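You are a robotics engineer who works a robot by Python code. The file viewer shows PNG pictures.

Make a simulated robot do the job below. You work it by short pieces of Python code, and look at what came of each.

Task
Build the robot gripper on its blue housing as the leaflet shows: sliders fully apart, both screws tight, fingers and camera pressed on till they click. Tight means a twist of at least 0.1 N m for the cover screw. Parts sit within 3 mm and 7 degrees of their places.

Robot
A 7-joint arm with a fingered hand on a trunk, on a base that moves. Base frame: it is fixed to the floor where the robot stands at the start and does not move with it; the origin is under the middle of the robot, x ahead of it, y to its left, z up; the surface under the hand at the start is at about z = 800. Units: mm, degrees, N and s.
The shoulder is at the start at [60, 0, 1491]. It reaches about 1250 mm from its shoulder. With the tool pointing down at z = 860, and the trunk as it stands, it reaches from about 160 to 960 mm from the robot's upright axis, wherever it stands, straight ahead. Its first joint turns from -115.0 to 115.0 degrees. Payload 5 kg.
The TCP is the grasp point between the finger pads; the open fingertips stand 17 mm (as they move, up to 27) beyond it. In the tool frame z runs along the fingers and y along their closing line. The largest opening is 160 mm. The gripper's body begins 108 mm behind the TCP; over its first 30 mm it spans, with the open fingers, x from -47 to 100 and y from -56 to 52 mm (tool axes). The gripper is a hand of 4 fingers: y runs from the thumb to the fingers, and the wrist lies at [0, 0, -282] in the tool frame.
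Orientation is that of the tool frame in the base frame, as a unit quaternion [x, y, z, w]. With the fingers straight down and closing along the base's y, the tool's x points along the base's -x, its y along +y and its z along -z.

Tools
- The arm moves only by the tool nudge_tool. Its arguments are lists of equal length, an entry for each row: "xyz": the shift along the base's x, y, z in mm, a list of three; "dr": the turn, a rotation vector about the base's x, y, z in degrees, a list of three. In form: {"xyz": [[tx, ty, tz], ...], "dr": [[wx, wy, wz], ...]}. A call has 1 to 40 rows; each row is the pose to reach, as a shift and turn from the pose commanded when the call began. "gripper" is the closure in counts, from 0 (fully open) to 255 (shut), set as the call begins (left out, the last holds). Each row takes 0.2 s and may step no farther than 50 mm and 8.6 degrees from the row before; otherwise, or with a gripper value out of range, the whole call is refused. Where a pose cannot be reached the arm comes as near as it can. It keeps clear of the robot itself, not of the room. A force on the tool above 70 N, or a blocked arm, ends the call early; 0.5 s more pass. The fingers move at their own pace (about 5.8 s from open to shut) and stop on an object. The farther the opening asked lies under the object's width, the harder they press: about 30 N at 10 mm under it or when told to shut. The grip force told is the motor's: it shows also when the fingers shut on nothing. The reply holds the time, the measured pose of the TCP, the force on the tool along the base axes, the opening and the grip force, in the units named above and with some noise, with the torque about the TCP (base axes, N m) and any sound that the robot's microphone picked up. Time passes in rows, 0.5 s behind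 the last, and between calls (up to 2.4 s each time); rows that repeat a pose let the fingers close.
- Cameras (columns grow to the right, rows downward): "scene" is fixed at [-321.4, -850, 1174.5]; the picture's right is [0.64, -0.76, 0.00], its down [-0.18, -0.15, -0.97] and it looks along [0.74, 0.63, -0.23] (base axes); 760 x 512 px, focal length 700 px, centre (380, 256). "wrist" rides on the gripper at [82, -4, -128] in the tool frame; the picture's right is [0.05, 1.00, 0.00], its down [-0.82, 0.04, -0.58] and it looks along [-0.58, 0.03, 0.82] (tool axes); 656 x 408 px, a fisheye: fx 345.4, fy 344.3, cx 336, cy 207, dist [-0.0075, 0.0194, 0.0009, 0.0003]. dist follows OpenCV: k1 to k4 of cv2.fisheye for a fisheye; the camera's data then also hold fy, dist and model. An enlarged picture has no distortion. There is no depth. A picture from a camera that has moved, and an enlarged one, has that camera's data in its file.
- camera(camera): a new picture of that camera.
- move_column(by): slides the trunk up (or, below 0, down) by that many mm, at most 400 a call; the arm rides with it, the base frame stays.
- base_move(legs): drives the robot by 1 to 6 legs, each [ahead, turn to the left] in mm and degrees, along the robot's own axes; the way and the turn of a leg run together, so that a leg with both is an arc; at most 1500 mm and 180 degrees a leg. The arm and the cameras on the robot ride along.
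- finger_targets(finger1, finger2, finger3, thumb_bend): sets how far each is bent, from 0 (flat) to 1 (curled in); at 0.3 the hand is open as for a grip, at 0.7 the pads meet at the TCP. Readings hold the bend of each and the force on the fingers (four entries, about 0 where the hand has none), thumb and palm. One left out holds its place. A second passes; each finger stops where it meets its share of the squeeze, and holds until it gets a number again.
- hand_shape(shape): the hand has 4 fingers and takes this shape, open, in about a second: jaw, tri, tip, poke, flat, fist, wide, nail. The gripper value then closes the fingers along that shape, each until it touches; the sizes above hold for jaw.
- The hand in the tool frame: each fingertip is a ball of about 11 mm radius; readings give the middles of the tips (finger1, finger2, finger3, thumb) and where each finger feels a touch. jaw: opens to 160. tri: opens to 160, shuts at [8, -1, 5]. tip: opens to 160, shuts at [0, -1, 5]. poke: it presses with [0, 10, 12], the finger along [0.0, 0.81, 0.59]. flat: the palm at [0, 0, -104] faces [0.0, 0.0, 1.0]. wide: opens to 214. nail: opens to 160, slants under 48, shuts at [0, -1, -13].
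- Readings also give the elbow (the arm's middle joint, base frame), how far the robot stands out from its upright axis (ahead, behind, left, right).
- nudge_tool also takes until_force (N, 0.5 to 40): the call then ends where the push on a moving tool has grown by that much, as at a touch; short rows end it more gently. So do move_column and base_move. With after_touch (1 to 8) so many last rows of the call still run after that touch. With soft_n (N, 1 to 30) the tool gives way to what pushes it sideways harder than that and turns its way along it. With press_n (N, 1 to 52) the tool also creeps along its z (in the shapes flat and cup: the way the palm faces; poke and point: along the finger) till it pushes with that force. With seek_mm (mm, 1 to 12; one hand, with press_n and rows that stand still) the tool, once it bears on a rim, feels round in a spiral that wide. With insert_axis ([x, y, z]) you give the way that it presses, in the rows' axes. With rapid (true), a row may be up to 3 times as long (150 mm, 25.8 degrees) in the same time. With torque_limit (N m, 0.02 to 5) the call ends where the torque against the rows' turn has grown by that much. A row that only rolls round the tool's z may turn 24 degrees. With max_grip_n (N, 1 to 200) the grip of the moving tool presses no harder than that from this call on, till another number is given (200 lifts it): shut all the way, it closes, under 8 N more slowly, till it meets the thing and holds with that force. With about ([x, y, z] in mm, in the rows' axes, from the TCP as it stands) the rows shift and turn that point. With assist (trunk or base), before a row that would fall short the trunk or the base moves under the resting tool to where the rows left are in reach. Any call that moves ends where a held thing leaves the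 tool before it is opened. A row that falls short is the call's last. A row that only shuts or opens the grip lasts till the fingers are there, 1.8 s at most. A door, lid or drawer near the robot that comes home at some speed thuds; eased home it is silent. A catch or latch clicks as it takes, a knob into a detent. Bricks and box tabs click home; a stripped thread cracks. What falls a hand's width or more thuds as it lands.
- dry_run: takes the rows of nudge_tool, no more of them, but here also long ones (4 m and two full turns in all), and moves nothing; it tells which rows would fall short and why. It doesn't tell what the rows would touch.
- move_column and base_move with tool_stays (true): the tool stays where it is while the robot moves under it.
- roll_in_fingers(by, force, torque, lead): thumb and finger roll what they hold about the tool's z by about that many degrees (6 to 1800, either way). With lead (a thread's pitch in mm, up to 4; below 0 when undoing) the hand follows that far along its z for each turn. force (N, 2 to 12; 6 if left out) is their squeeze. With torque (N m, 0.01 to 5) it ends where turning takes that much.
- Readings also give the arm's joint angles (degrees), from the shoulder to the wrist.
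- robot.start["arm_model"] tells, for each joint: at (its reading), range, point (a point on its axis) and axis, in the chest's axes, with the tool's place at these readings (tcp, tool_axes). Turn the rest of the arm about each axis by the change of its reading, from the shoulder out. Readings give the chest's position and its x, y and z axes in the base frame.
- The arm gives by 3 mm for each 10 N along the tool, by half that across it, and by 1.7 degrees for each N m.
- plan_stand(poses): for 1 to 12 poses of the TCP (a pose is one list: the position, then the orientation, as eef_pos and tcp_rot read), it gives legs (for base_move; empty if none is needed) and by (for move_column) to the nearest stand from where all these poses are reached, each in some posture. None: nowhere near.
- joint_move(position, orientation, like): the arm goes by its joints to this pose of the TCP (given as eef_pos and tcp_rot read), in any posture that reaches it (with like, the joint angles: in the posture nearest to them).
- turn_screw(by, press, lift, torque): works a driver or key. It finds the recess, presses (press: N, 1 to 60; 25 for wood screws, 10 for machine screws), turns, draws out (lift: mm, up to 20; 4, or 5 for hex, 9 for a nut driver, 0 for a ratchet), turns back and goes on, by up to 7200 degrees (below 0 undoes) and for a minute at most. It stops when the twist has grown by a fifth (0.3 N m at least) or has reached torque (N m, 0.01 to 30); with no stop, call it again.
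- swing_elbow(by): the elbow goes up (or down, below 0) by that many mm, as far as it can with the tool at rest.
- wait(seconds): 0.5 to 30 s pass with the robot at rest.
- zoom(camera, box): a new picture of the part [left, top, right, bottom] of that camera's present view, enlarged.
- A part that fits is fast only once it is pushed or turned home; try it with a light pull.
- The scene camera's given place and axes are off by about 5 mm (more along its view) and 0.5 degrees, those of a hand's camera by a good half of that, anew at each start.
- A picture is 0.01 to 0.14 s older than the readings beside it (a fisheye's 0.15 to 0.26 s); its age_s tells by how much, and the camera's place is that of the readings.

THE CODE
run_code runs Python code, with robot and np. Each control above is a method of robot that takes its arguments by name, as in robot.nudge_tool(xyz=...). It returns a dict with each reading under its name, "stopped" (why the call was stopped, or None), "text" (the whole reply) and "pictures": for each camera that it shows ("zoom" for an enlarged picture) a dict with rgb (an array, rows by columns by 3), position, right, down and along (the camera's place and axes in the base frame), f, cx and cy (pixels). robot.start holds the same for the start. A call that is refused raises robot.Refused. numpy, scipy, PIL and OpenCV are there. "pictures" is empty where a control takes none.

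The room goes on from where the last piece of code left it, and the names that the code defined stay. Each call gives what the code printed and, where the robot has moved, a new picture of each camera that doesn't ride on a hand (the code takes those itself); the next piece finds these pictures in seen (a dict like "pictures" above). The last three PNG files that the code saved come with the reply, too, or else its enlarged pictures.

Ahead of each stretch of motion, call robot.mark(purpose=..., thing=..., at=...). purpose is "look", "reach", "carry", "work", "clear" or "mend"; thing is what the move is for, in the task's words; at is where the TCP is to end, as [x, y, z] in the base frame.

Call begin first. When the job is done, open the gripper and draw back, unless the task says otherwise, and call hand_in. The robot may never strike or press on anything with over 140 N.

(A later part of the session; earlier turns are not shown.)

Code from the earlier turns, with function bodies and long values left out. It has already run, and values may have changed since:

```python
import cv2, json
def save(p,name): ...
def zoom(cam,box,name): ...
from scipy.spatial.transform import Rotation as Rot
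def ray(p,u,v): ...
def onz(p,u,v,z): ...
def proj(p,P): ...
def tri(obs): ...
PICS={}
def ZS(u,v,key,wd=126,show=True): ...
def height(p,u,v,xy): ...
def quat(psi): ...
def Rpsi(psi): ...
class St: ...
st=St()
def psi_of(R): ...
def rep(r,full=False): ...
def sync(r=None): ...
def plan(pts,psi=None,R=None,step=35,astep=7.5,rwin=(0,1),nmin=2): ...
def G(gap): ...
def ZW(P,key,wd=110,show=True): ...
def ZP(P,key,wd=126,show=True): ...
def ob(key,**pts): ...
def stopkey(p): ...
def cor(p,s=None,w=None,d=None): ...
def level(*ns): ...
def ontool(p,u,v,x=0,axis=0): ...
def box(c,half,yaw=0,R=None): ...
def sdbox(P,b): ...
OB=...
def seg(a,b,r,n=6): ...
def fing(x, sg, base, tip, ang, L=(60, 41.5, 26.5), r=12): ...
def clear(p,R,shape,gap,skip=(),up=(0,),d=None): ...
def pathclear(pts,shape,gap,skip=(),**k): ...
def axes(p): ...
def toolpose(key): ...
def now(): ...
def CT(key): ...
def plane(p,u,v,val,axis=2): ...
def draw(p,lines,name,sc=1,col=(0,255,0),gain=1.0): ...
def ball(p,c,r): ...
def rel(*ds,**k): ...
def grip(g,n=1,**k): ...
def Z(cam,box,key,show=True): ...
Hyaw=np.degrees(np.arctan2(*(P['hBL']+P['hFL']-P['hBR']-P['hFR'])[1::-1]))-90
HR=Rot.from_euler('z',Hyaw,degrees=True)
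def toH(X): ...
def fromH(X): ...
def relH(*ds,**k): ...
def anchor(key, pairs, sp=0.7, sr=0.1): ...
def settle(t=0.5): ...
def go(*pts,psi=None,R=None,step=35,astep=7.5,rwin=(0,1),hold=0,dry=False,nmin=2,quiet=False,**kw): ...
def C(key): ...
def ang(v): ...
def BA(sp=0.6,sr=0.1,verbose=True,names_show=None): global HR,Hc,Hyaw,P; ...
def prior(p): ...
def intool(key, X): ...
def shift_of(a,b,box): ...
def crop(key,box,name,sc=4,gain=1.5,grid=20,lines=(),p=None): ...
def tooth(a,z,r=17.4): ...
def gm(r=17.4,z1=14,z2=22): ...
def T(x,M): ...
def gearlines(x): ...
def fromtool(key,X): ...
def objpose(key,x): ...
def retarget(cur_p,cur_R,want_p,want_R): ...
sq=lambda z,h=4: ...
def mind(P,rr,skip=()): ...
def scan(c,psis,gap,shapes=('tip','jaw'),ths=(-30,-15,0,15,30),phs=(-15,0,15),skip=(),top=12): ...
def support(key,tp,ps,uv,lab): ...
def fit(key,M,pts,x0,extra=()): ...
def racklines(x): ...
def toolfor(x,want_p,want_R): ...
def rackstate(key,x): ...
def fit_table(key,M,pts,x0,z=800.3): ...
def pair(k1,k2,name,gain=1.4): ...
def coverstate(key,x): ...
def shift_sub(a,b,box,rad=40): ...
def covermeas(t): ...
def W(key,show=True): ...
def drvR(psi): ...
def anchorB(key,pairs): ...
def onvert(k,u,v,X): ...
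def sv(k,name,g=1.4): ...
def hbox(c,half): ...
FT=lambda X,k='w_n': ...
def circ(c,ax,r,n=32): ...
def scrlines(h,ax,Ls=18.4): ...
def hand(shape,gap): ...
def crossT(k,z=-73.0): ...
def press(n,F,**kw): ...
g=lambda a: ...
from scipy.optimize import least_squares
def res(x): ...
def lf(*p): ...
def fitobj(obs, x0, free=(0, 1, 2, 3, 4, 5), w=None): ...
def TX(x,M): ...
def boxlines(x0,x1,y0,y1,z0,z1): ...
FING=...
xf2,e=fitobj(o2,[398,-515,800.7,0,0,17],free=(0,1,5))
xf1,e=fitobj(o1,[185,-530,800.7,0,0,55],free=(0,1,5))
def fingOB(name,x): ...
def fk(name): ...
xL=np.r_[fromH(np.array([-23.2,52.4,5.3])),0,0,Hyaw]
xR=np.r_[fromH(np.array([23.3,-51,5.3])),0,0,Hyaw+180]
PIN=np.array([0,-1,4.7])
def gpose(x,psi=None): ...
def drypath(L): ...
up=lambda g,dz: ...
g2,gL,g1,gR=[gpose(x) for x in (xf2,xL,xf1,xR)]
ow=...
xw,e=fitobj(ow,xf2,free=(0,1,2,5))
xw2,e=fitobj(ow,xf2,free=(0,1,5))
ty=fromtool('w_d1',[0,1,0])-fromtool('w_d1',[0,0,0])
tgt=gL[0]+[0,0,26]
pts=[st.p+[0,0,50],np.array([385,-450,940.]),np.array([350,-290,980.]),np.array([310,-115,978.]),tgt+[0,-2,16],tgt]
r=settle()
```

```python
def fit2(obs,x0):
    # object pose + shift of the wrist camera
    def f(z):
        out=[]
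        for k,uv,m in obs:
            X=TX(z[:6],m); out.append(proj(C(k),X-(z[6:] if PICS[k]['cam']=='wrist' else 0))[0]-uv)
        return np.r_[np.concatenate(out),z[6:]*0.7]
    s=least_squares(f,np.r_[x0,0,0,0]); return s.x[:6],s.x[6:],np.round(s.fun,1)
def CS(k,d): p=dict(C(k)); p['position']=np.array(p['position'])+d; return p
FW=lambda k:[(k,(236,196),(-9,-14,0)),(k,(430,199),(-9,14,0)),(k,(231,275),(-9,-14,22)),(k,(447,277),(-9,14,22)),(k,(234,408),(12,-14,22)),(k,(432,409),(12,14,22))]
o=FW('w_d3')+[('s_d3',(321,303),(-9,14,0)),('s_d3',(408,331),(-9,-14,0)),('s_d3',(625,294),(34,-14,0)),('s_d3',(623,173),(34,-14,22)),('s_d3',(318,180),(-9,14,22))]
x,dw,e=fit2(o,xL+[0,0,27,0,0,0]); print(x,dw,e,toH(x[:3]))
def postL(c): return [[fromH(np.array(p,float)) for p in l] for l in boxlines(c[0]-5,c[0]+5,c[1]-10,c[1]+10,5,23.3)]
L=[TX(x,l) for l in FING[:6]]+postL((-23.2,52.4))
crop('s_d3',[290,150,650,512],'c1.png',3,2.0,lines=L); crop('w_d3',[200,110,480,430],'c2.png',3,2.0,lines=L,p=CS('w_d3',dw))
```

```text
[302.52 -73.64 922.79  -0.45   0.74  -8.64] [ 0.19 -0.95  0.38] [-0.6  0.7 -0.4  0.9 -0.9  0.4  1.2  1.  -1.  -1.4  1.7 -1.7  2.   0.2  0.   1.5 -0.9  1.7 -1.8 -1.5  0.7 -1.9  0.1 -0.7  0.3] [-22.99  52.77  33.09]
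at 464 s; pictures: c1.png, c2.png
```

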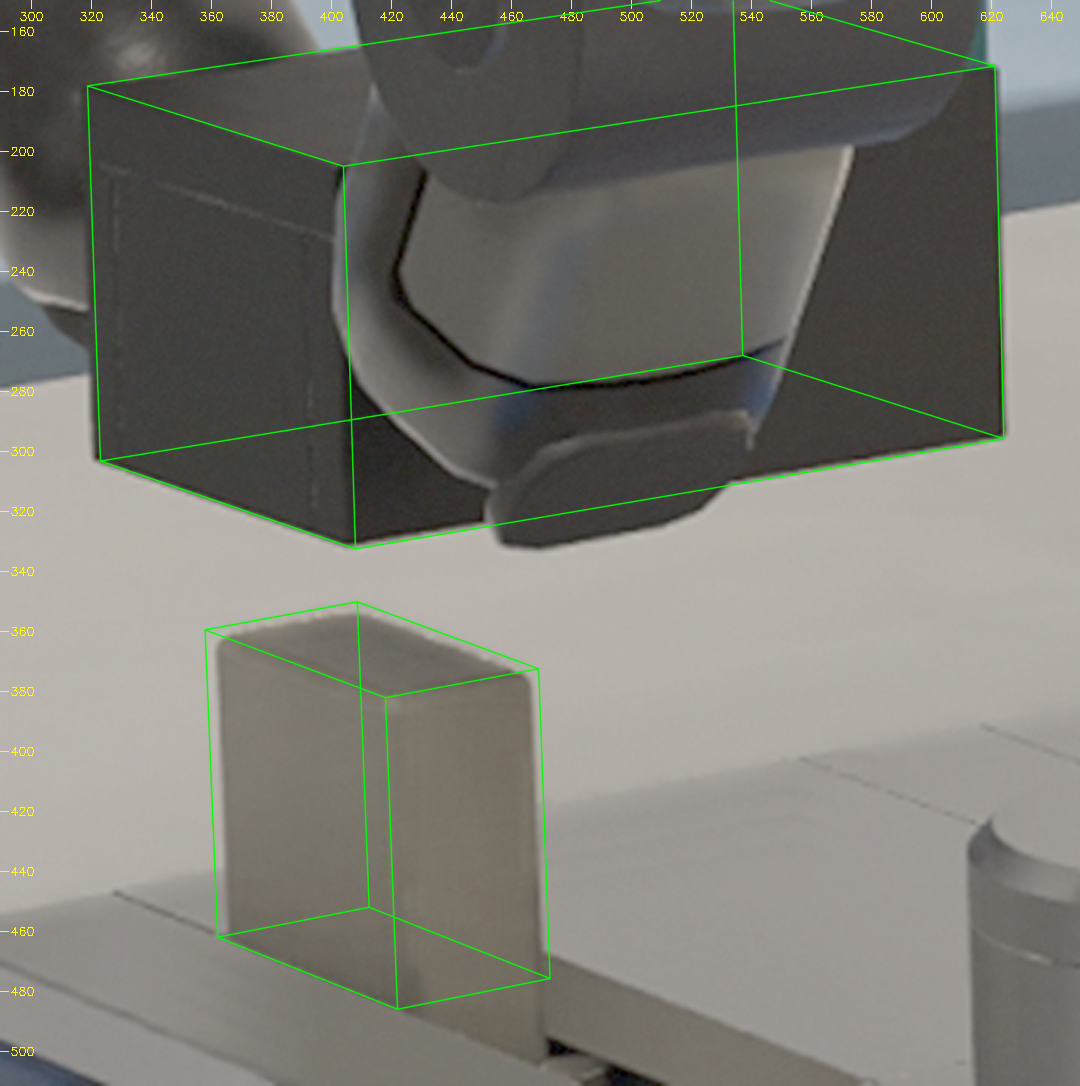

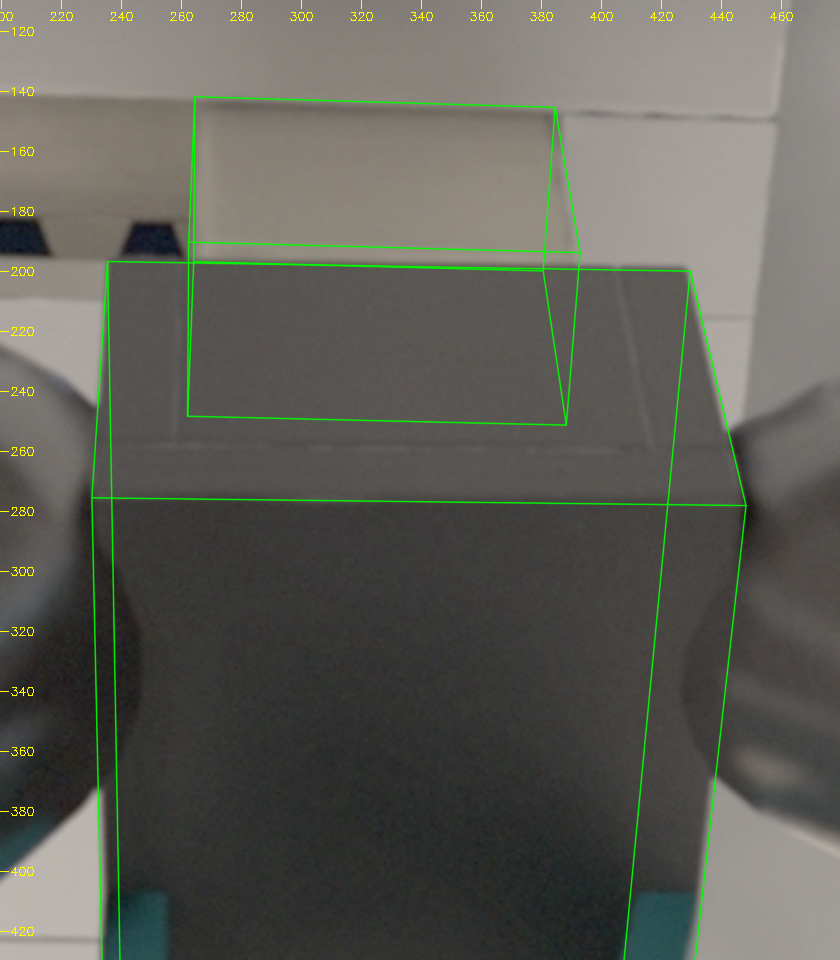

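```python
def track(k0,uv,k1,guess=(0,0),h=14,sr=30):
    a=cv2.cvtColor(PICS[k0]['rgb'],cv2.COLOR_RGB2GRAY).astype(np.float32); b=cv2.cvtColor(PICS[k1]['rgb'],cv2.COLOR_RGB2GRAY).astype(np.float32)
    u,v=int(round(uv[0])),int(round(uv[1])); t=a[v-h:v+h+1,u-h:u+h+1]; gu,gv=int(u+guess[0]),int(v+guess[1])
    x0,y0=max(gu-h-sr,0),max(gv-h-sr,0); m=cv2.matchTemplate(b[y0:gv+h+sr+1,x0:gu+h+sr+1],t,cv2.TM_CCOEFF_NORMED); _,sc,_,(i,j)=cv2.minMaxLoc(m)
    sub=lambda l,c,r:0.5*(l-r)/(l-2*c+r) if l-2*c+r<0 else 0
    di=sub(*m[j,i-1:i+2]) if 0<i<m.shape[1]-1 else 0; dj=sub(*m[j-1:j+2,i]) if 0<j<m.shape[0]-1 else 0
    return (x0+i+di+h+uv[0]-u,y0+j+dj+h+uv[1]-v),round(sc,2)
def onplaneH(p,uv,z): return onz(p,uv[0],uv[1],fromH(np.array([0,0,z*1.0]))[2])
def moved(ks0,kw0,dw0,x0,spts,wpts,ks1,kw1,guess):
    # translation of hand+object between two stops; spts: model pts of the object seen by scene; wpts: (pixel, H z) of fixed things seen by the wrist
    cw=CS(kw0,dw0); g=np.array(guess,float); ob=[]
    for m in spts:
        X=TX(x0,m); a=proj(C(ks0),X)[0]; uv,sc=track(ks0,a,ks1,proj(C(ks1),X+g)[0]-a,sr=16); ob.append((C(ks1),X,1,uv,sc))
    for a,z in wpts:
        X=onplaneH(cw,a,z); uv,sc=track(kw0,a,kw1,proj(cw,X-g)[0]-a,sr=16); ob.append((cw,X,-1,uv,sc))
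    s=least_squares(lambda d:np.concatenate([proj(c,X+sg*d)[0]-uv for c,X,sg,uv,sc in ob]),g); return s.x,np.round(s.fun,1),[o[4] for o in ob]
x_d3,dw_d3=x.copy(),dw.copy()
rel([0,-0.2,-8.6],step=2.5); settle()
ZW([330,190],'w_d4',190); ZP(TX(xL,[5,0,28]),'s_d4',90,True)
d,e,sc=moved('s_d3','w_d3',dw_d3,x_d3,[(-9,14,0),(34,-14,0)],[((466,68),5),((85,137),5)],'s_d4','w_d4',[0,0,-8.6]); print(d,e,sc,toH(x_d3[:3]+d))
```

```text
t 465.7 pos [302.7, -74.9, 934.3] cmd [302.37 -73.43 932.65] psi -368.9 zax [0.01, 0.045, -0.999] F [-0.3, 1.0, 0.3] T [-0.01, 0.0, 0.01] gap 24.8 grip 29.6 ff [0.0, 27.8, 0.0, 0.0, 27.7, 0.0] stop None {'touch': [None, [0.3, 13.9, 5.3], None, [-0.3, -14.1, 4.1]], "joints allow a turn about the tool's z of": [70.0, -90.0]}
t 466.2 pos [302.8, -74.8, 934.2] cmd [302.37 -73.43 932.65] psi -368.9 zax [0.01, 0.045, -0.999] F [-0.5, -0.4, -0.6] T [0.01, 0.02, 0.06] gap 24.8 grip 30.0 ff [0.0, 27.7, 0.0, 0.1, 27.7, 0.0] stop None {'mean force': [0.11, -0.53, -0.19], 'touch': [None, [-0.5, 13.7, 5.0], None, [0.4, -14.9, 3.5]]}
[ 0.24 -0.03 -8.64] [ 0.1 -0.  -0.1 -0.   0.2  0.3 -0.2 -0.3] [0.99, 1.0, 0.97, 1.0] [-22.75  52.78  24.45]
at 466 s; pictures: scene, w_d4.png, s_d4.png
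```

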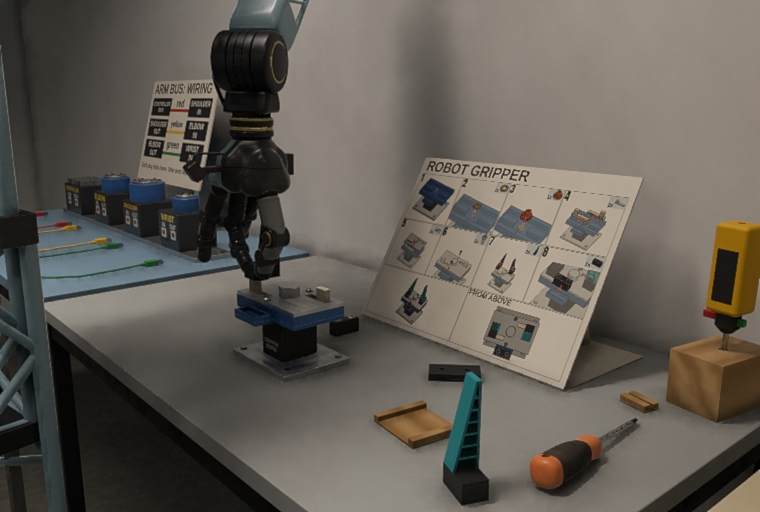

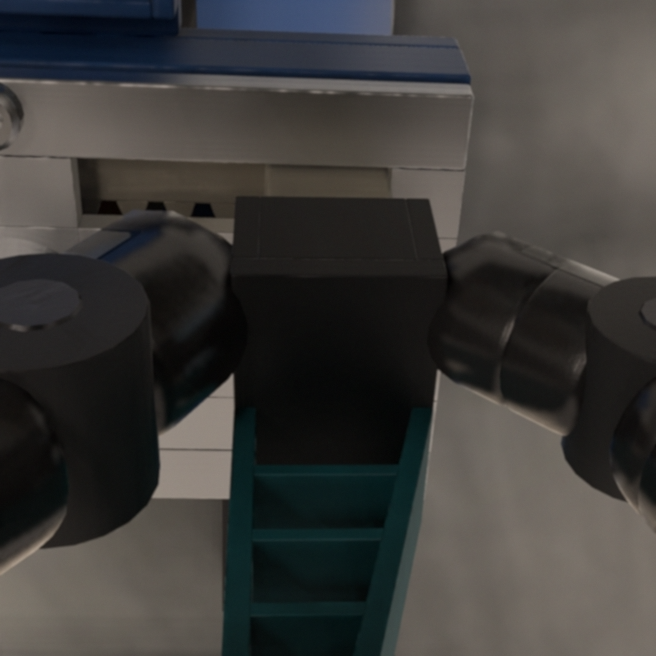

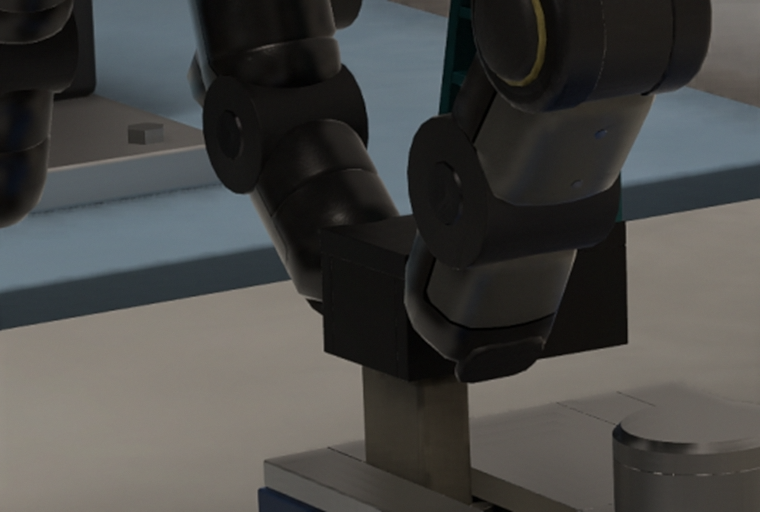

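```python
r=rel([0,0,-21],step=2,until_force=6); settle()
ZW([330,190],'w_d5',190); ZP(TX(xL,[5,0,20]),'s_d5',90,True)
```

```text
t 469.6 pos [303.3, -75.6, 915.1] cmd [302.37 -73.43 915.08] psi -368.8 zax [0.014, 0.047, -0.999] F [1.0, 0.7, 1.8] T [0.05, -0.02, -0.02] gap 24.8 grip 29.7 ff [0.0, 27.8, 0.0, 0.1, 28.1, 0.0] stop stopped in row 13: the force on the tool changed by as much as was asked; the commanded pose now lies on the row's line, as far along as the tool got {'touch': [None, [0.1, 13.7, 5.1], None, [0.4, -13.5, 3.1]], "joints allow a turn about the tool's z of": [70.0, -80.0], 'heard': 'snap', 'stopped in row 13': "the force on the tool changed by as much as was asked; the commanded pose now lies on the row's line, as far along as the tool got"}
t 470.1 pos [303.4, -75.6, 915.1] cmd [302.37 -73.43 915.08] psi -368.8 zax [0.014, 0.047, -0.999] F [1.0, -0.1, 0.4] T [0.04, -0.04, -0.02] gap 24.8 grip 30.0 ff [0.0, 27.8, 0.0, 0.0, 27.9, 0.0] stop None {'mean force': [0.78, -0.23, 1.78], 'touch': [None, [-0.3, 13.9, 4.7], None, [-0.3, -13.7, 3.5]]}
at 470 s; pictures: scene, w_d5.png, s_d5.png
```

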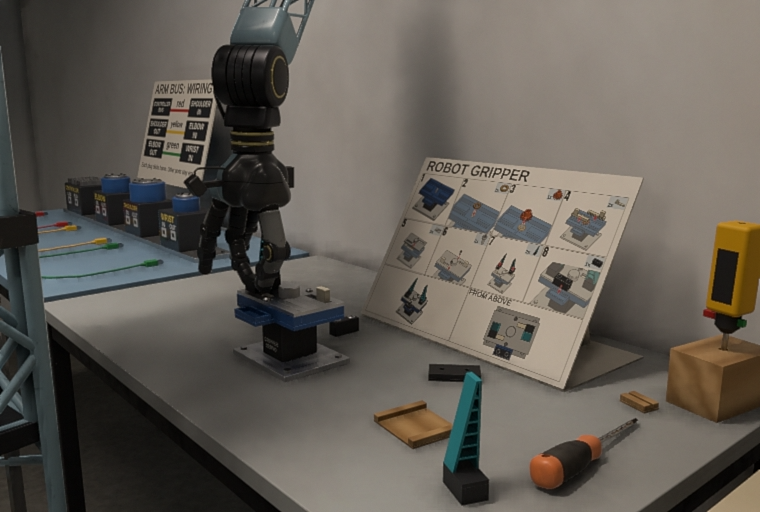

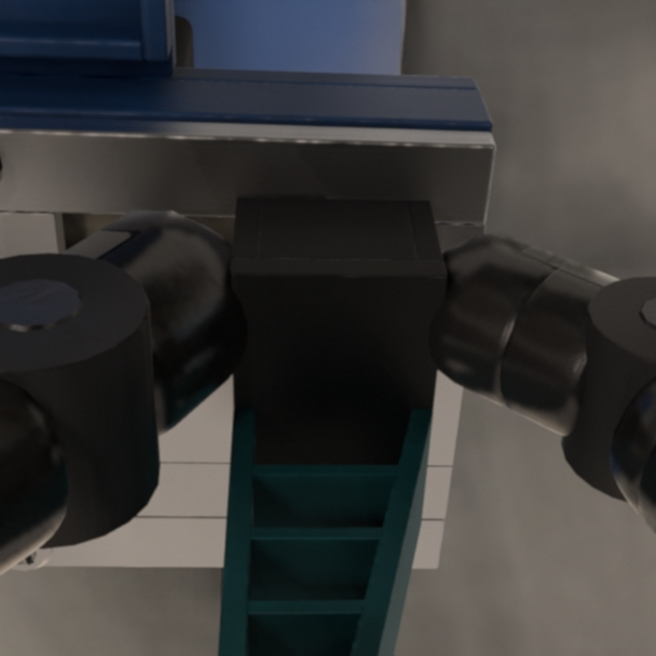

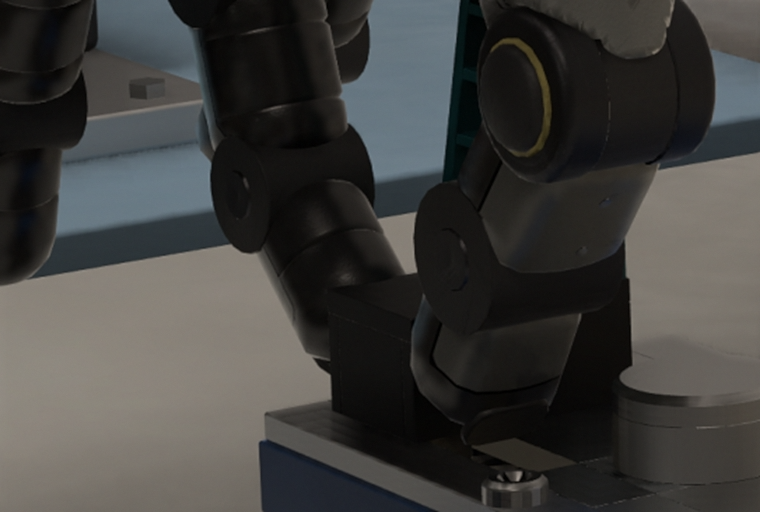

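```python
robot.mark(purpose='work',thing='finger',at=[302.4,-73.4,915.0])
r=rel([0,0,-2.8],step=1,hold=2)
r=rel([0,0,4.2],step=1,hold=3); r=settle()
ZP(TX(xL,[5,0,20]),'s_d6',90,True)
print(track('s_d5',(331,291),'s_d6'),track('s_d5',(629,280),'s_d6'))
```

```text
t 471.8 pos [303.3, -75.6, 914.9] cmd [302.37 -73.43 912.28] psi -368.8 zax [0.014, 0.047, -0.999] F [0.7, -1.0, 6.9] T [0.05, -0.01, -0.07] gap 25.0 grip 29.8 ff [0.0, 28.3, 0.1, 0.0, 28.3, 0.0] stop None {'mean force': [0.87, -0.4, 6.22], 'touch': [None, [0.1, 14.5, 4.5], None, [0.0, -13.8, 3.0]], "joints allow a turn about the tool's z of": [70.0, -80.0]}
t 473.9 pos [302.8, -75.1, 916.6] cmd [302.37 -73.43 916.48] psi -368.8 zax [0.014, 0.047, -0.999] F [1.3, 0.5, -0.9] T [0.03, -0.02, 0.02] gap 24.8 grip 29.9 ff [0.0, 27.8, 0.1, 0.0, 27.5, 0.0] stop None {'mean force': [0.77, 0.11, -1.05], 'touch': [None, [1.0, 13.9, 4.7], None, [0.2, -14.2, 4.4]], "joints allow a turn about the tool's z of": [70.0, -80.0]}
t 474.4 pos [302.8, -75.1, 916.6] cmd [302.37 -73.43 916.48] psi -368.8 zax [0.014, 0.047, -0.999] F [0.2, 0.6, -0.5] T [0.0, 0.0, -0.02] gap 24.8 grip 30.2 ff [0.0, 27.7, 0.0, 0.1, 27.5, 0.0] stop None {'mean force': [0.94, -0.23, -0.92], 'touch': [None, [-0.7, 15.0, 4.5], None, [-0.8, -13.7, 4.0]]}
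((np.float32(331.71887), np.float32(286.12408)), 0.98) ((np.float32(629.5134), np.float32(275.484)), 0.99)
at 474 s; pictures: scene, s_d6.png
```

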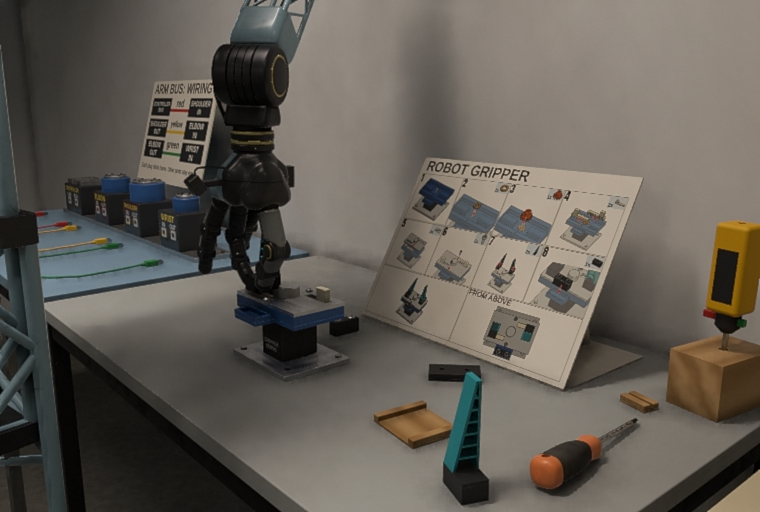

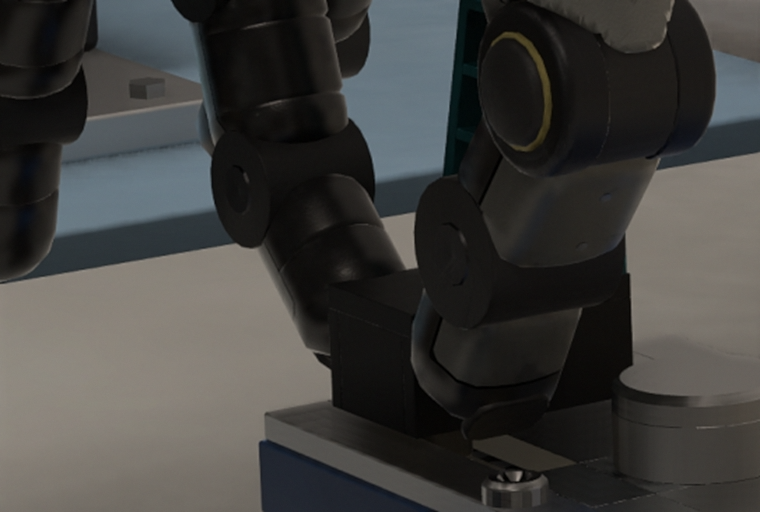

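```python
r=rel([0,0,1.6],step=0.8,hold=3); r=settle()
ZP(TX(xL,[5,0,20]),'s_d7',90,False)
print(track('s_d5',(331,291),'s_d7'),track('s_d5',(629,280),'s_d7'))
```

```text
t 475.9 pos [302.9, -75.1, 917.0] cmd [302.37 -73.43 918.08] psi -368.8 zax [0.012, 0.047, -0.999] F [-0.8, -0.3, -4.7] T [0.02, -0.04, 0.01] gap 24.5 grip 29.6 ff [0.0, 26.6, 0.0, 0.0, 26.6, 0.0] stop None {'mean force': [0.51, -0.24, -4.69], 'touch': [None, [-0.1, 14.5, 4.8], None, [0.5, -13.9, 4.3]], "joints allow a turn about the tool's z of": [70.0, -80.0]}
t 476.4 pos [303.0, -75.1, 917.0] cmd [302.37 -73.43 918.08] psi -368.8 zax [0.014, 0.047, -0.999] F [0.5, 1.3, -6.0] T [0.04, -0.02, -0.01] gap 24.5 grip 30.2 ff [0.0, 26.6, 0.1, 0.0, 26.6, 0.0] stop None {'mean force': [-0.24, -0.2, -5.04], 'touch': [None, [-0.1, 14.4, 4.6], None, [-0.1, -14.1, 4.1]]}
((np.float32(332.8758), np.float32(285.09094)), 0.96) ((np.float32(630.46533), np.float32(274.97552)), 0.99)
at 476 s; pictures: scene, 881_zoom.png
```

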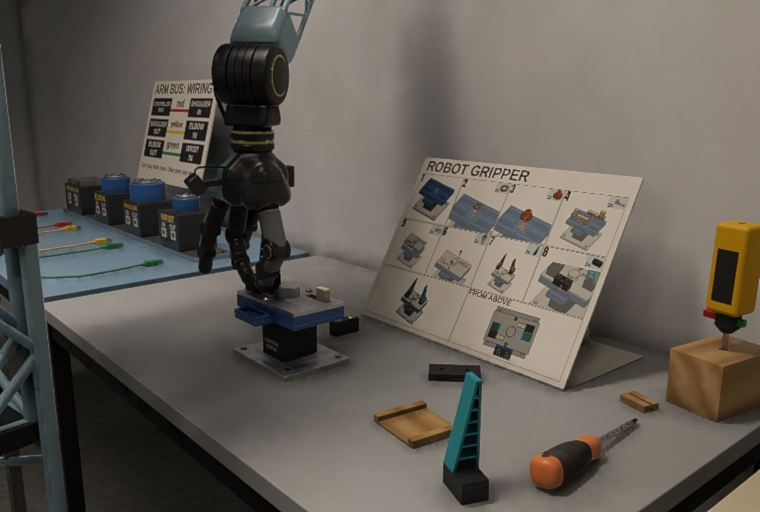

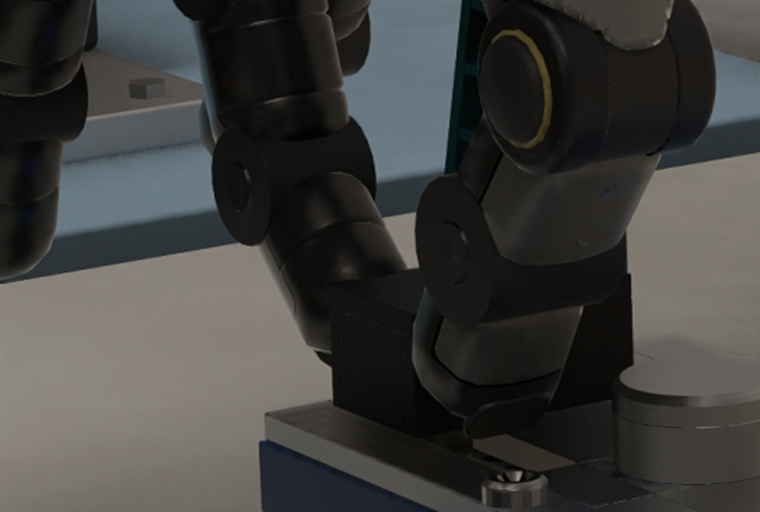

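```python
robot.mark(purpose='clear',thing='finger',at=[262.0,-75.0,975.0])
rel([0,0,-2.2],nmin=1)
grip(G(38))
fingOB('fL',xL); OB.pop('post1')
p0=st.p.copy(); uH=HR.apply([1,0,0]) if isinstance(HR,Rot) else HR@np.array([1,0,0.])
pts=[p0+[0,0,12],p0-3*uH+[0,0,30],p0-50*uH+[0,0,70],np.array([215,-200,1000.]),np.array([175,-420,1000.]),g1[0]+[-4,-2,150],g1[0]+[-2,-3,95],g1[0]+[0,0,20]]
print(pathclear(pts,'tip',38,R=g1[1],rwin=(0.2,0.7))); go(*pts,R=g1[1],rwin=(0.2,0.7),dry=True)
ZP(TX(xL,[5,0,20]),'s_d8',90,True); ZW([330,190],'w_d8',190)
print(track('s_d5',(331,291),'s_d8'),track('s_d5',(629,280),'s_d8'))
```

```text
t 476.9 pos [303.1, -75.1, 916.6] cmd [302.37 -73.43 915.88] psi -368.9 zax [0.011, 0.043, -0.999] F [0.4, -0.2, -0.2] T [0.03, -0.01, -0.01] gap 24.5 grip 30.1 ff [0.1, 27.2, 0.0, 0.0, 27.3, 0.0] stop None {'touch': [None, [-0.4, 14.0, 4.7], None, [-0.1, -13.9, 4.2]], "joints allow a turn about the tool's z of": [70.0, -80.0]}
t 478.4 pos [303.1, -75.0, 916.5] cmd [302.37 -73.43 915.88] psi -368.9 zax [0.011, 0.043, -0.999] F [0.3, -0.6, -1.1] T [-0.01, -0.02, -0.02] gap 39.9 grip 0.1 ff [0.0, 0.0, 0.0, 0.0, 0.0, 0.1] stop None {'mean force': [0.08, 0.23, -0.17], "joints allow a turn about the tool's z of": [70.0, -80.0]}
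[[30.1, 120.4, -11.0], [-0.3, 30.0, 6.9], [-30.9, 123.1, -12.8], [-0.4, -32.1, 3.6]]
[('knob5', 4), ('knob6', 4), ('housing', 5), ('knob7', 5)]
28 every row is in reach
fingertips at the last pose, as now bent (base frame): [[62.0, -494.0, 857.0], [155.0, -514.0, 836.0], [92.0, -441.0, 860.0], [208.0, -546.0, 835.0]]
((np.float32(307.5028), np.float32(276.84595)), 0.86) ((np.float32(650.6262), 250), 0.92)
at 478 s; pictures: scene, s_d8.png, w_d8.png
```

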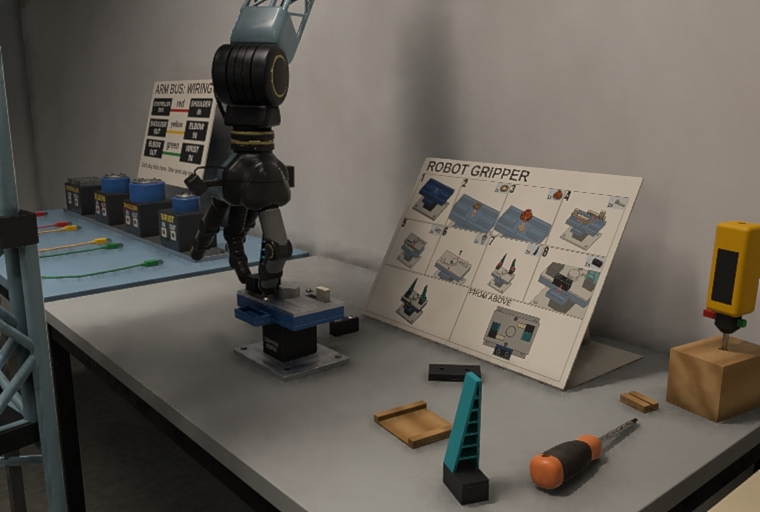

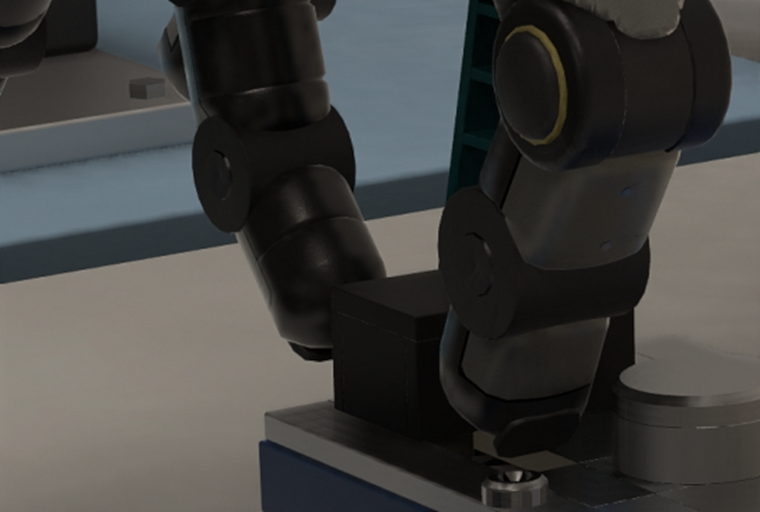

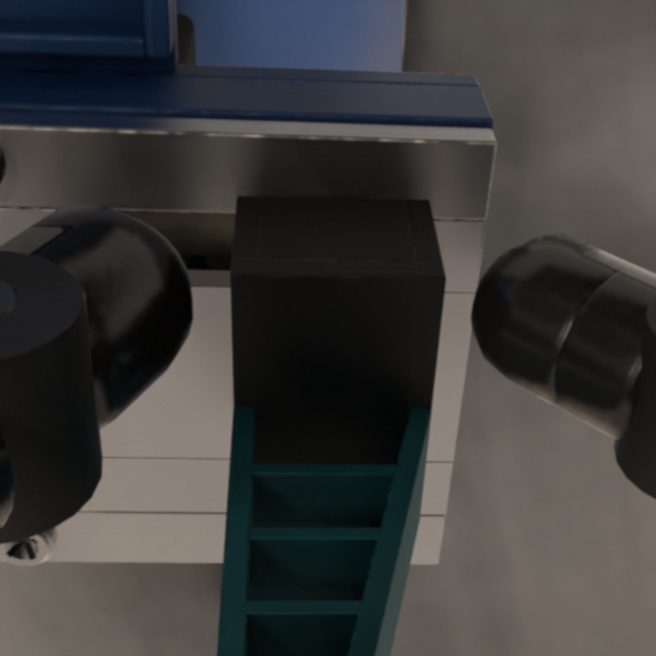

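```python
print(pathclear(pts,'tip',40,skip=('housing',)+tuple('knob%d'%i for i in range(8)),R=g1[1],rwin=(0.2,0.7)))
robot.mark(purpose='reach',thing='finger',at=list(map(float,g1[0])))
go(*pts,R=g1[1],rwin=(0.2,0.7),step=30); st.psi=xf1[5]-360; r=settle(); print(r['fingertips'],r['joint angles'])
ZW([330,175],'w_e1',190); ZP(TX(xf1,[5,0,25]),'s_e1',130,True); ZP(fromH(np.array([0,0,40.])),'s_e2',170,True)
```

```text
[('fLbase', 6), ('scrF', 8), ('fLb0', 9), ('f1b0', 9)]
t 485.5 pos [180.4, -529.3, 840.3] cmd [ 180.13 -528.14  840.95] psi -301.2 zax [-0.033, 0.03, -0.999] F [0.1, -0.3, -0.6] T [0.02, 0.01, 0.0] gap 39.9 grip 0.0 ff [0.0, 0.1, 0.0, 0.0, 0.0, 0.0] stop None {"joints allow a turn about the tool's z of": [100.0, 0.0]}
t 486.0 pos [180.5, -529.3, 840.6] cmd [ 180.13 -528.14  840.95] psi -301.2 zax [-0.035, 0.029, -0.999] F [1.1, -1.1, -0.2] T [-0.01, 0.06, 0.0] gap 39.9 grip 0.0 ff [0.0, 0.0, 0.1, 0.0, 0.0, 0.0] stop None {'mean force': [-0.32, -0.08, 0.07]}
[[30.1, 124.7, -15.5], [-0.3, 30.0, 6.9], [-29.7, 124.3, -14.2], [-0.4, -32.1, 3.6]] [37.7, 105.2, -43.4, 89.4, 107.4, 44.8, 71.3]
at 486 s; pictures: scene, w_e1.png, s_e1.png, s_e2.png
```

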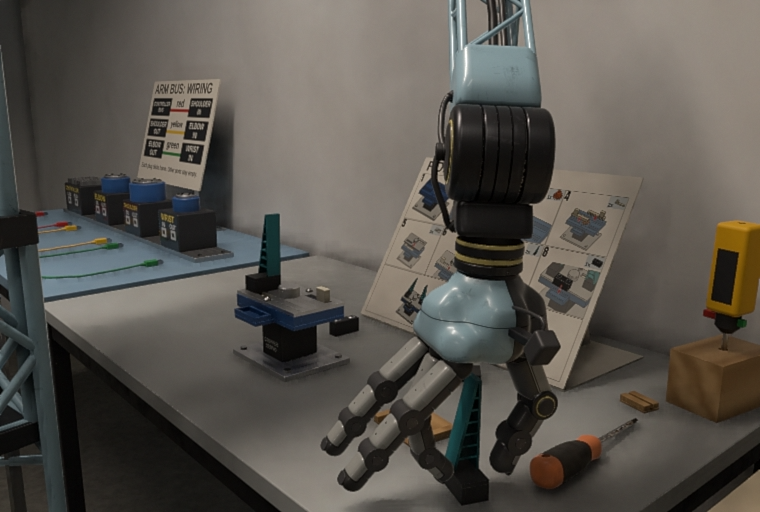

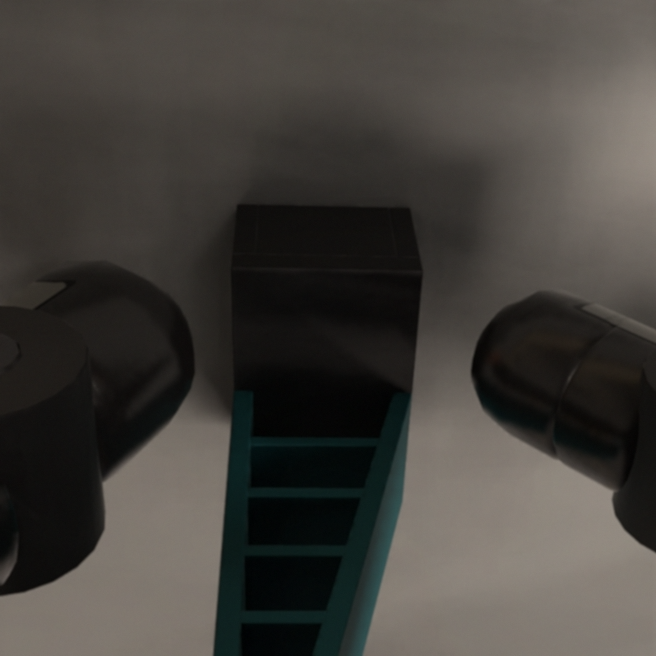

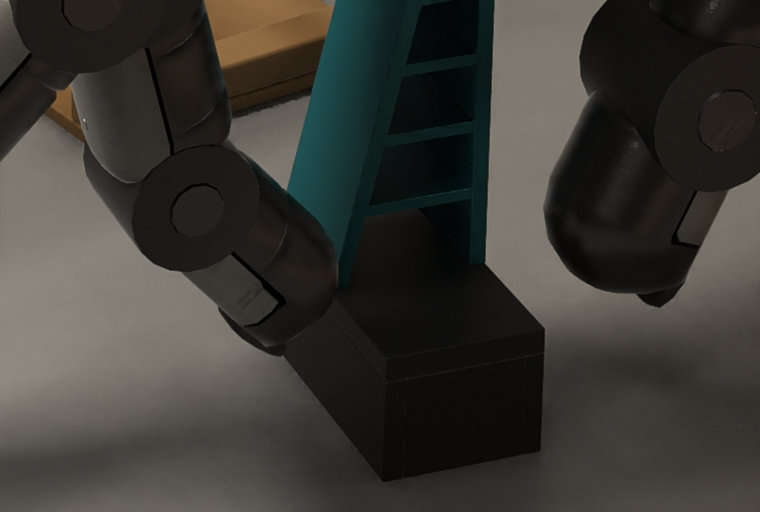

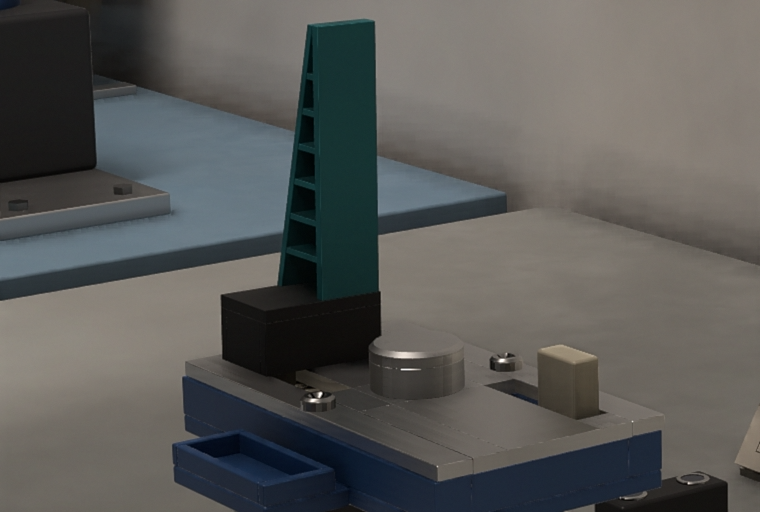

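```python
ow=[('w_e1',(231,268),(-9,-14,22)),('w_e1',(423,271),(-9,14,22)),('w_e1',(237,204),(-9,-14,0)),('w_e1',(411,208),(-9,14,0)),('w_e1',(233,391),(12,-14,22)),('w_e1',(411,393),(12,14,22))]
xw,e=fitobj(ow,xf1,free=(0,1,2,5)); print(xw,e)
xw2,e=fitobj(ow,xf1,free=(0,1,5)); print(xw2,e)
d=TX(xw2,[0,0,16.3])-fromtool('w_e1',PIN); print(d)
ty=fromtool('w_e1',[0,1,0])-fromtool('w_e1',[0,0,0]); print('tool y bearing',np.degrees(np.arctan2(ty[1],ty[0]))-90)
print([j['range'] for j in robot.start['arm_model']['joints']] if 'joints' in robot.start['arm_model'] else robot.start['arm_model'])
pg=st.p+d
drypath([(pg,st.R),(pg+[0,0,60],st.R),(np.array([230,-420,960.]),Rpsi(-270)),(np.array([300,-280,978.]),Rpsi(-215)),up(gR,45),gR])
```

```text
[ 181.76 -528.17  801.33    0.      0.     59.04] [-0.7 -0.4  0.7  0.7 -0.6  0.6 -0.5  0.8 -0.2 -1.1  1.4 -0.6]
[ 181.9  -527.87  800.7     0.      0.     59.04] [-0.3 -0.3  0.2  0.7 -0.2  0.9 -0.9  1.1  0.1 -1.6  1.  -1. ]
[  0.67   1.08 -19.25]
tool y bearing 58.820831120175484
{'at': [-31.96, 48.35, -10.32, 94.94, 12.57, 37.85, -74.93], 'range': [[-112.0, 112.0], [-18.0, 155.0], [-147.0, 147.0], [2.0, 147.0], [-164.0, 164.0], [-115.0, 115.0], [-172.0, 172.0]], 'point': [[59.9, -0.3, -99.9], [59.9, -0.3, 0.1], [154.8, 58.9, 99.6], [404.4, 205.4, 300.2], [521.5, 246.7, 209.6], [707.2, 296.6, -37.8], [707.2, 296.6, -107.8]], 'axis': [[0.0001, 0.0002, -1.0], [-0.5293, 0.8484, 0.0001], [0.6339, 0.3953, 0.6647], [-0.4197, 0.8978, -0.1337], [0.5926, 0.1595, -0.7895], [-0.26, 0.9656, -0.0001], [0.0002, -0.0001, -1.0]], 'slides': [False, False, False, False, False, False, False], 'tcp': [707.2, 296.6, -319.5], 'tool_axes': [[-1.0, 0.0001, -0.0002], [0.0001, 1.0, -0.0001], [0.0002, -0.0001, -1.0]]}
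every row is in reach
at 486 s; pictures: scene
```

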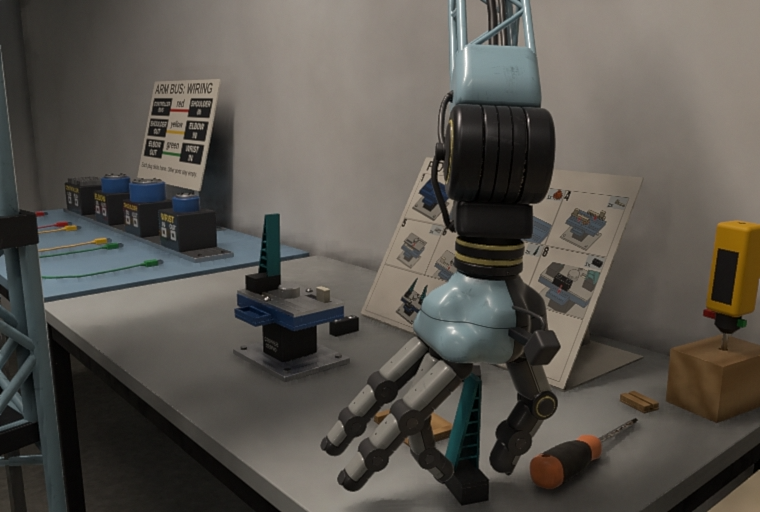

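```python
rel([0.5,0.7,-19.3],step=6)
grip(255,max_grip_n=30); r=settle(); print(r['fingertips'])
ZW([330,190],'w_e3',190); ZP(TX(xf1,[5,0,25]),'s_e3',130,True)
for k in fk('f1'): OB.pop(k)
tgt=gR[0]+[0,0,25]
pts=[st.p+[0,0,50],np.array([215,-450,940.]),np.array([290,-290,975.]),tgt+[-3,-18,22],tgt]
print(pathclear(pts,'tip',26,R=gR[1],rwin=(0.15,0.85))); go(*pts,R=gR[1],rwin=(0.15,0.85),step=28,dry=True)
```

```text
t 487.7 pos [180.1, -529.8, 821.7] cmd [ 180.63 -527.44  821.65] psi -301.0 zax [-0.035, 0.029, -0.999] F [0.2, -0.1, 1.0] T [-0.01, 0.0, 0.01] gap 39.9 grip 0.0 ff [0.1, 0.1, 0.0, 0.0, 0.0, 0.1] stop None {"joints allow a turn about the tool's z of": [100.0, -20.0]}
t 489.2 pos [180.2, -529.9, 821.2] cmd [ 180.63 -527.44  821.65] psi -301.2 zax [-0.036, 0.03, -0.999] F [0.1, 0.0, 0.5] T [-0.04, 0.0, 0.03] gap 25.5 grip 29.8 ff [0.0, 26.2, 0.0, 0.0, 26.2, 0.0] stop None {'mean force': [0.04, -0.12, 0.08], 'touch': [None, [-0.6, 14.0, 5.1], None, [0.1, -13.6, 3.2]], "joints allow a turn about the tool's z of": [100.0, -20.0]}
[[29.8, 113.1, -6.0], [-0.8, 21.2, 4.8], [-29.7, 113.4, -6.4], [-0.2, -22.6, 2.9]]
t 489.7 pos [180.1, -529.9, 821.2] cmd [ 180.63 -527.44  821.65] psi -301.2 zax [-0.036, 0.03, -0.999] F [0.0, 1.0, -0.6] T [-0.01, 0.02, 0.0] gap 25.5 grip 30.0 ff [0.1, 26.5, 0.0, 0.1, 26.4, 0.0] stop None {'mean force': [0.45, 0.42, -0.22], 'touch': [None, [0.0, 14.2, 5.0], None, [0.4, -14.4, 3.4]]}
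[[30.7, 100.9, 1.6], [-0.8, 21.2, 4.8], [-29.4, 101.6, 0.9], [-0.2, -22.6, 2.9]]
[('sdriver', 12), ('post2', 14), ('fLb3', 15), ('fLb2', 16)]
24 every row is in reach
fingertips at the last pose, as now bent (base frame): [[347.0, -290.0, 943.0], [329.0, -207.0, 936.0], [287.0, -281.0, 944.0], [336.0, -163.0, 936.0]]
at 490 s; pictures: scene, w_e3.png, s_e3.png
```

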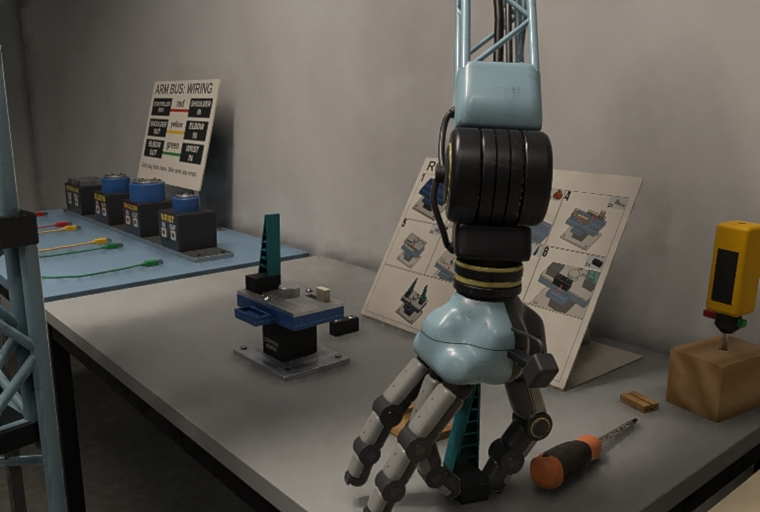

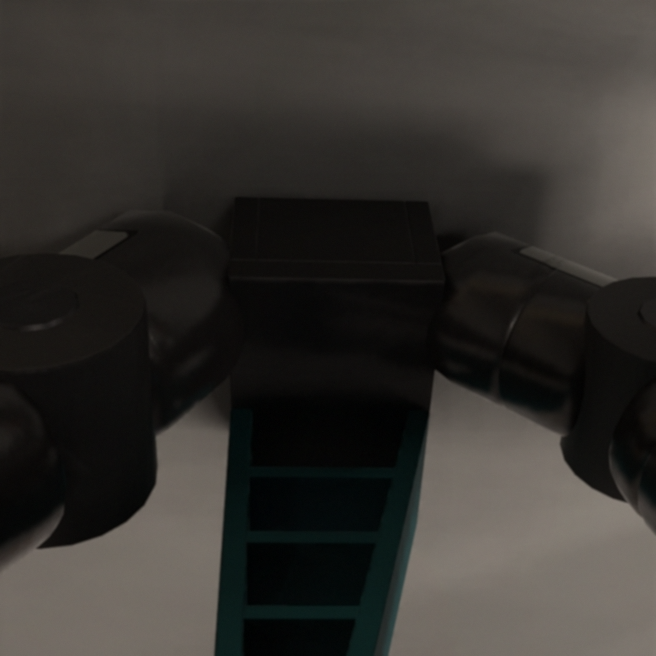

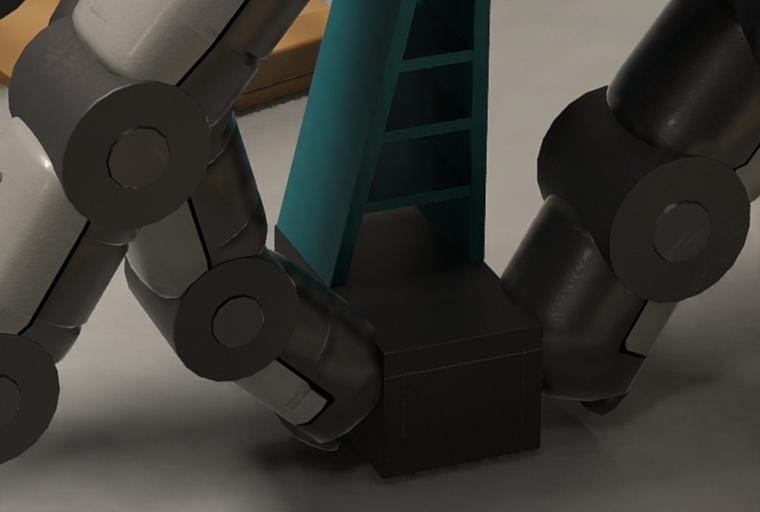

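```python
robot.mark(purpose='carry',thing='finger',at=list(map(float,gR[0])))
go(*pts,R=gR[1],rwin=(0.15,0.85),step=28); st.psi=Hyaw-180; r=settle(); print(r['fingertips'],r['joint angles'])
ZW([330,190],'w_e4',190); ZP(TX(xR,[5,0,28]),'s_e4',90,True)
```

```text
t 494.9 pos [332.2, -185.1, 940.6] cmd [ 331.81 -184.14  940.25] psi -189.2 zax [-0.009, -0.043, -0.999] F [0.1, -0.2, 0.5] T [0.01, 0.0, -0.02] gap 25.5 grip 30.1 ff [0.0, 26.6, 0.1, 0.0, 26.6, 0.0] stop None {'touch': [None, [-0.4, 13.6, 4.6], None, [0.0, -14.4, 2.6]], "joints allow a turn about the tool's z of": [260.0, -40.0]}
t 495.4 pos [332.1, -185.2, 940.8] cmd [ 331.81 -184.14  940.25] psi -189.2 zax [-0.009, -0.043, -0.999] F [-0.2, -0.1, -0.4] T [-0.02, -0.03, -0.05] gap 25.5 grip 30.8 ff [0.0, 26.6, 0.1, 0.1, 26.6, 0.1] stop None {'mean force': [0.04, 0.04, -0.64], 'touch': [None, [-0.1, 13.6, 4.4], None, [0.1, -14.1, 2.9]]}
[[29.7, 94.2, 4.9], [-0.8, 21.2, 4.8], [-29.9, 95.2, 3.9], [-0.2, -22.6, 2.9]] [-17.9, 98.1, -34.4, 126.1, 138.1, 52.5, -29.8]
at 495 s; pictures: scene, w_e4.png, s_e4.png
```

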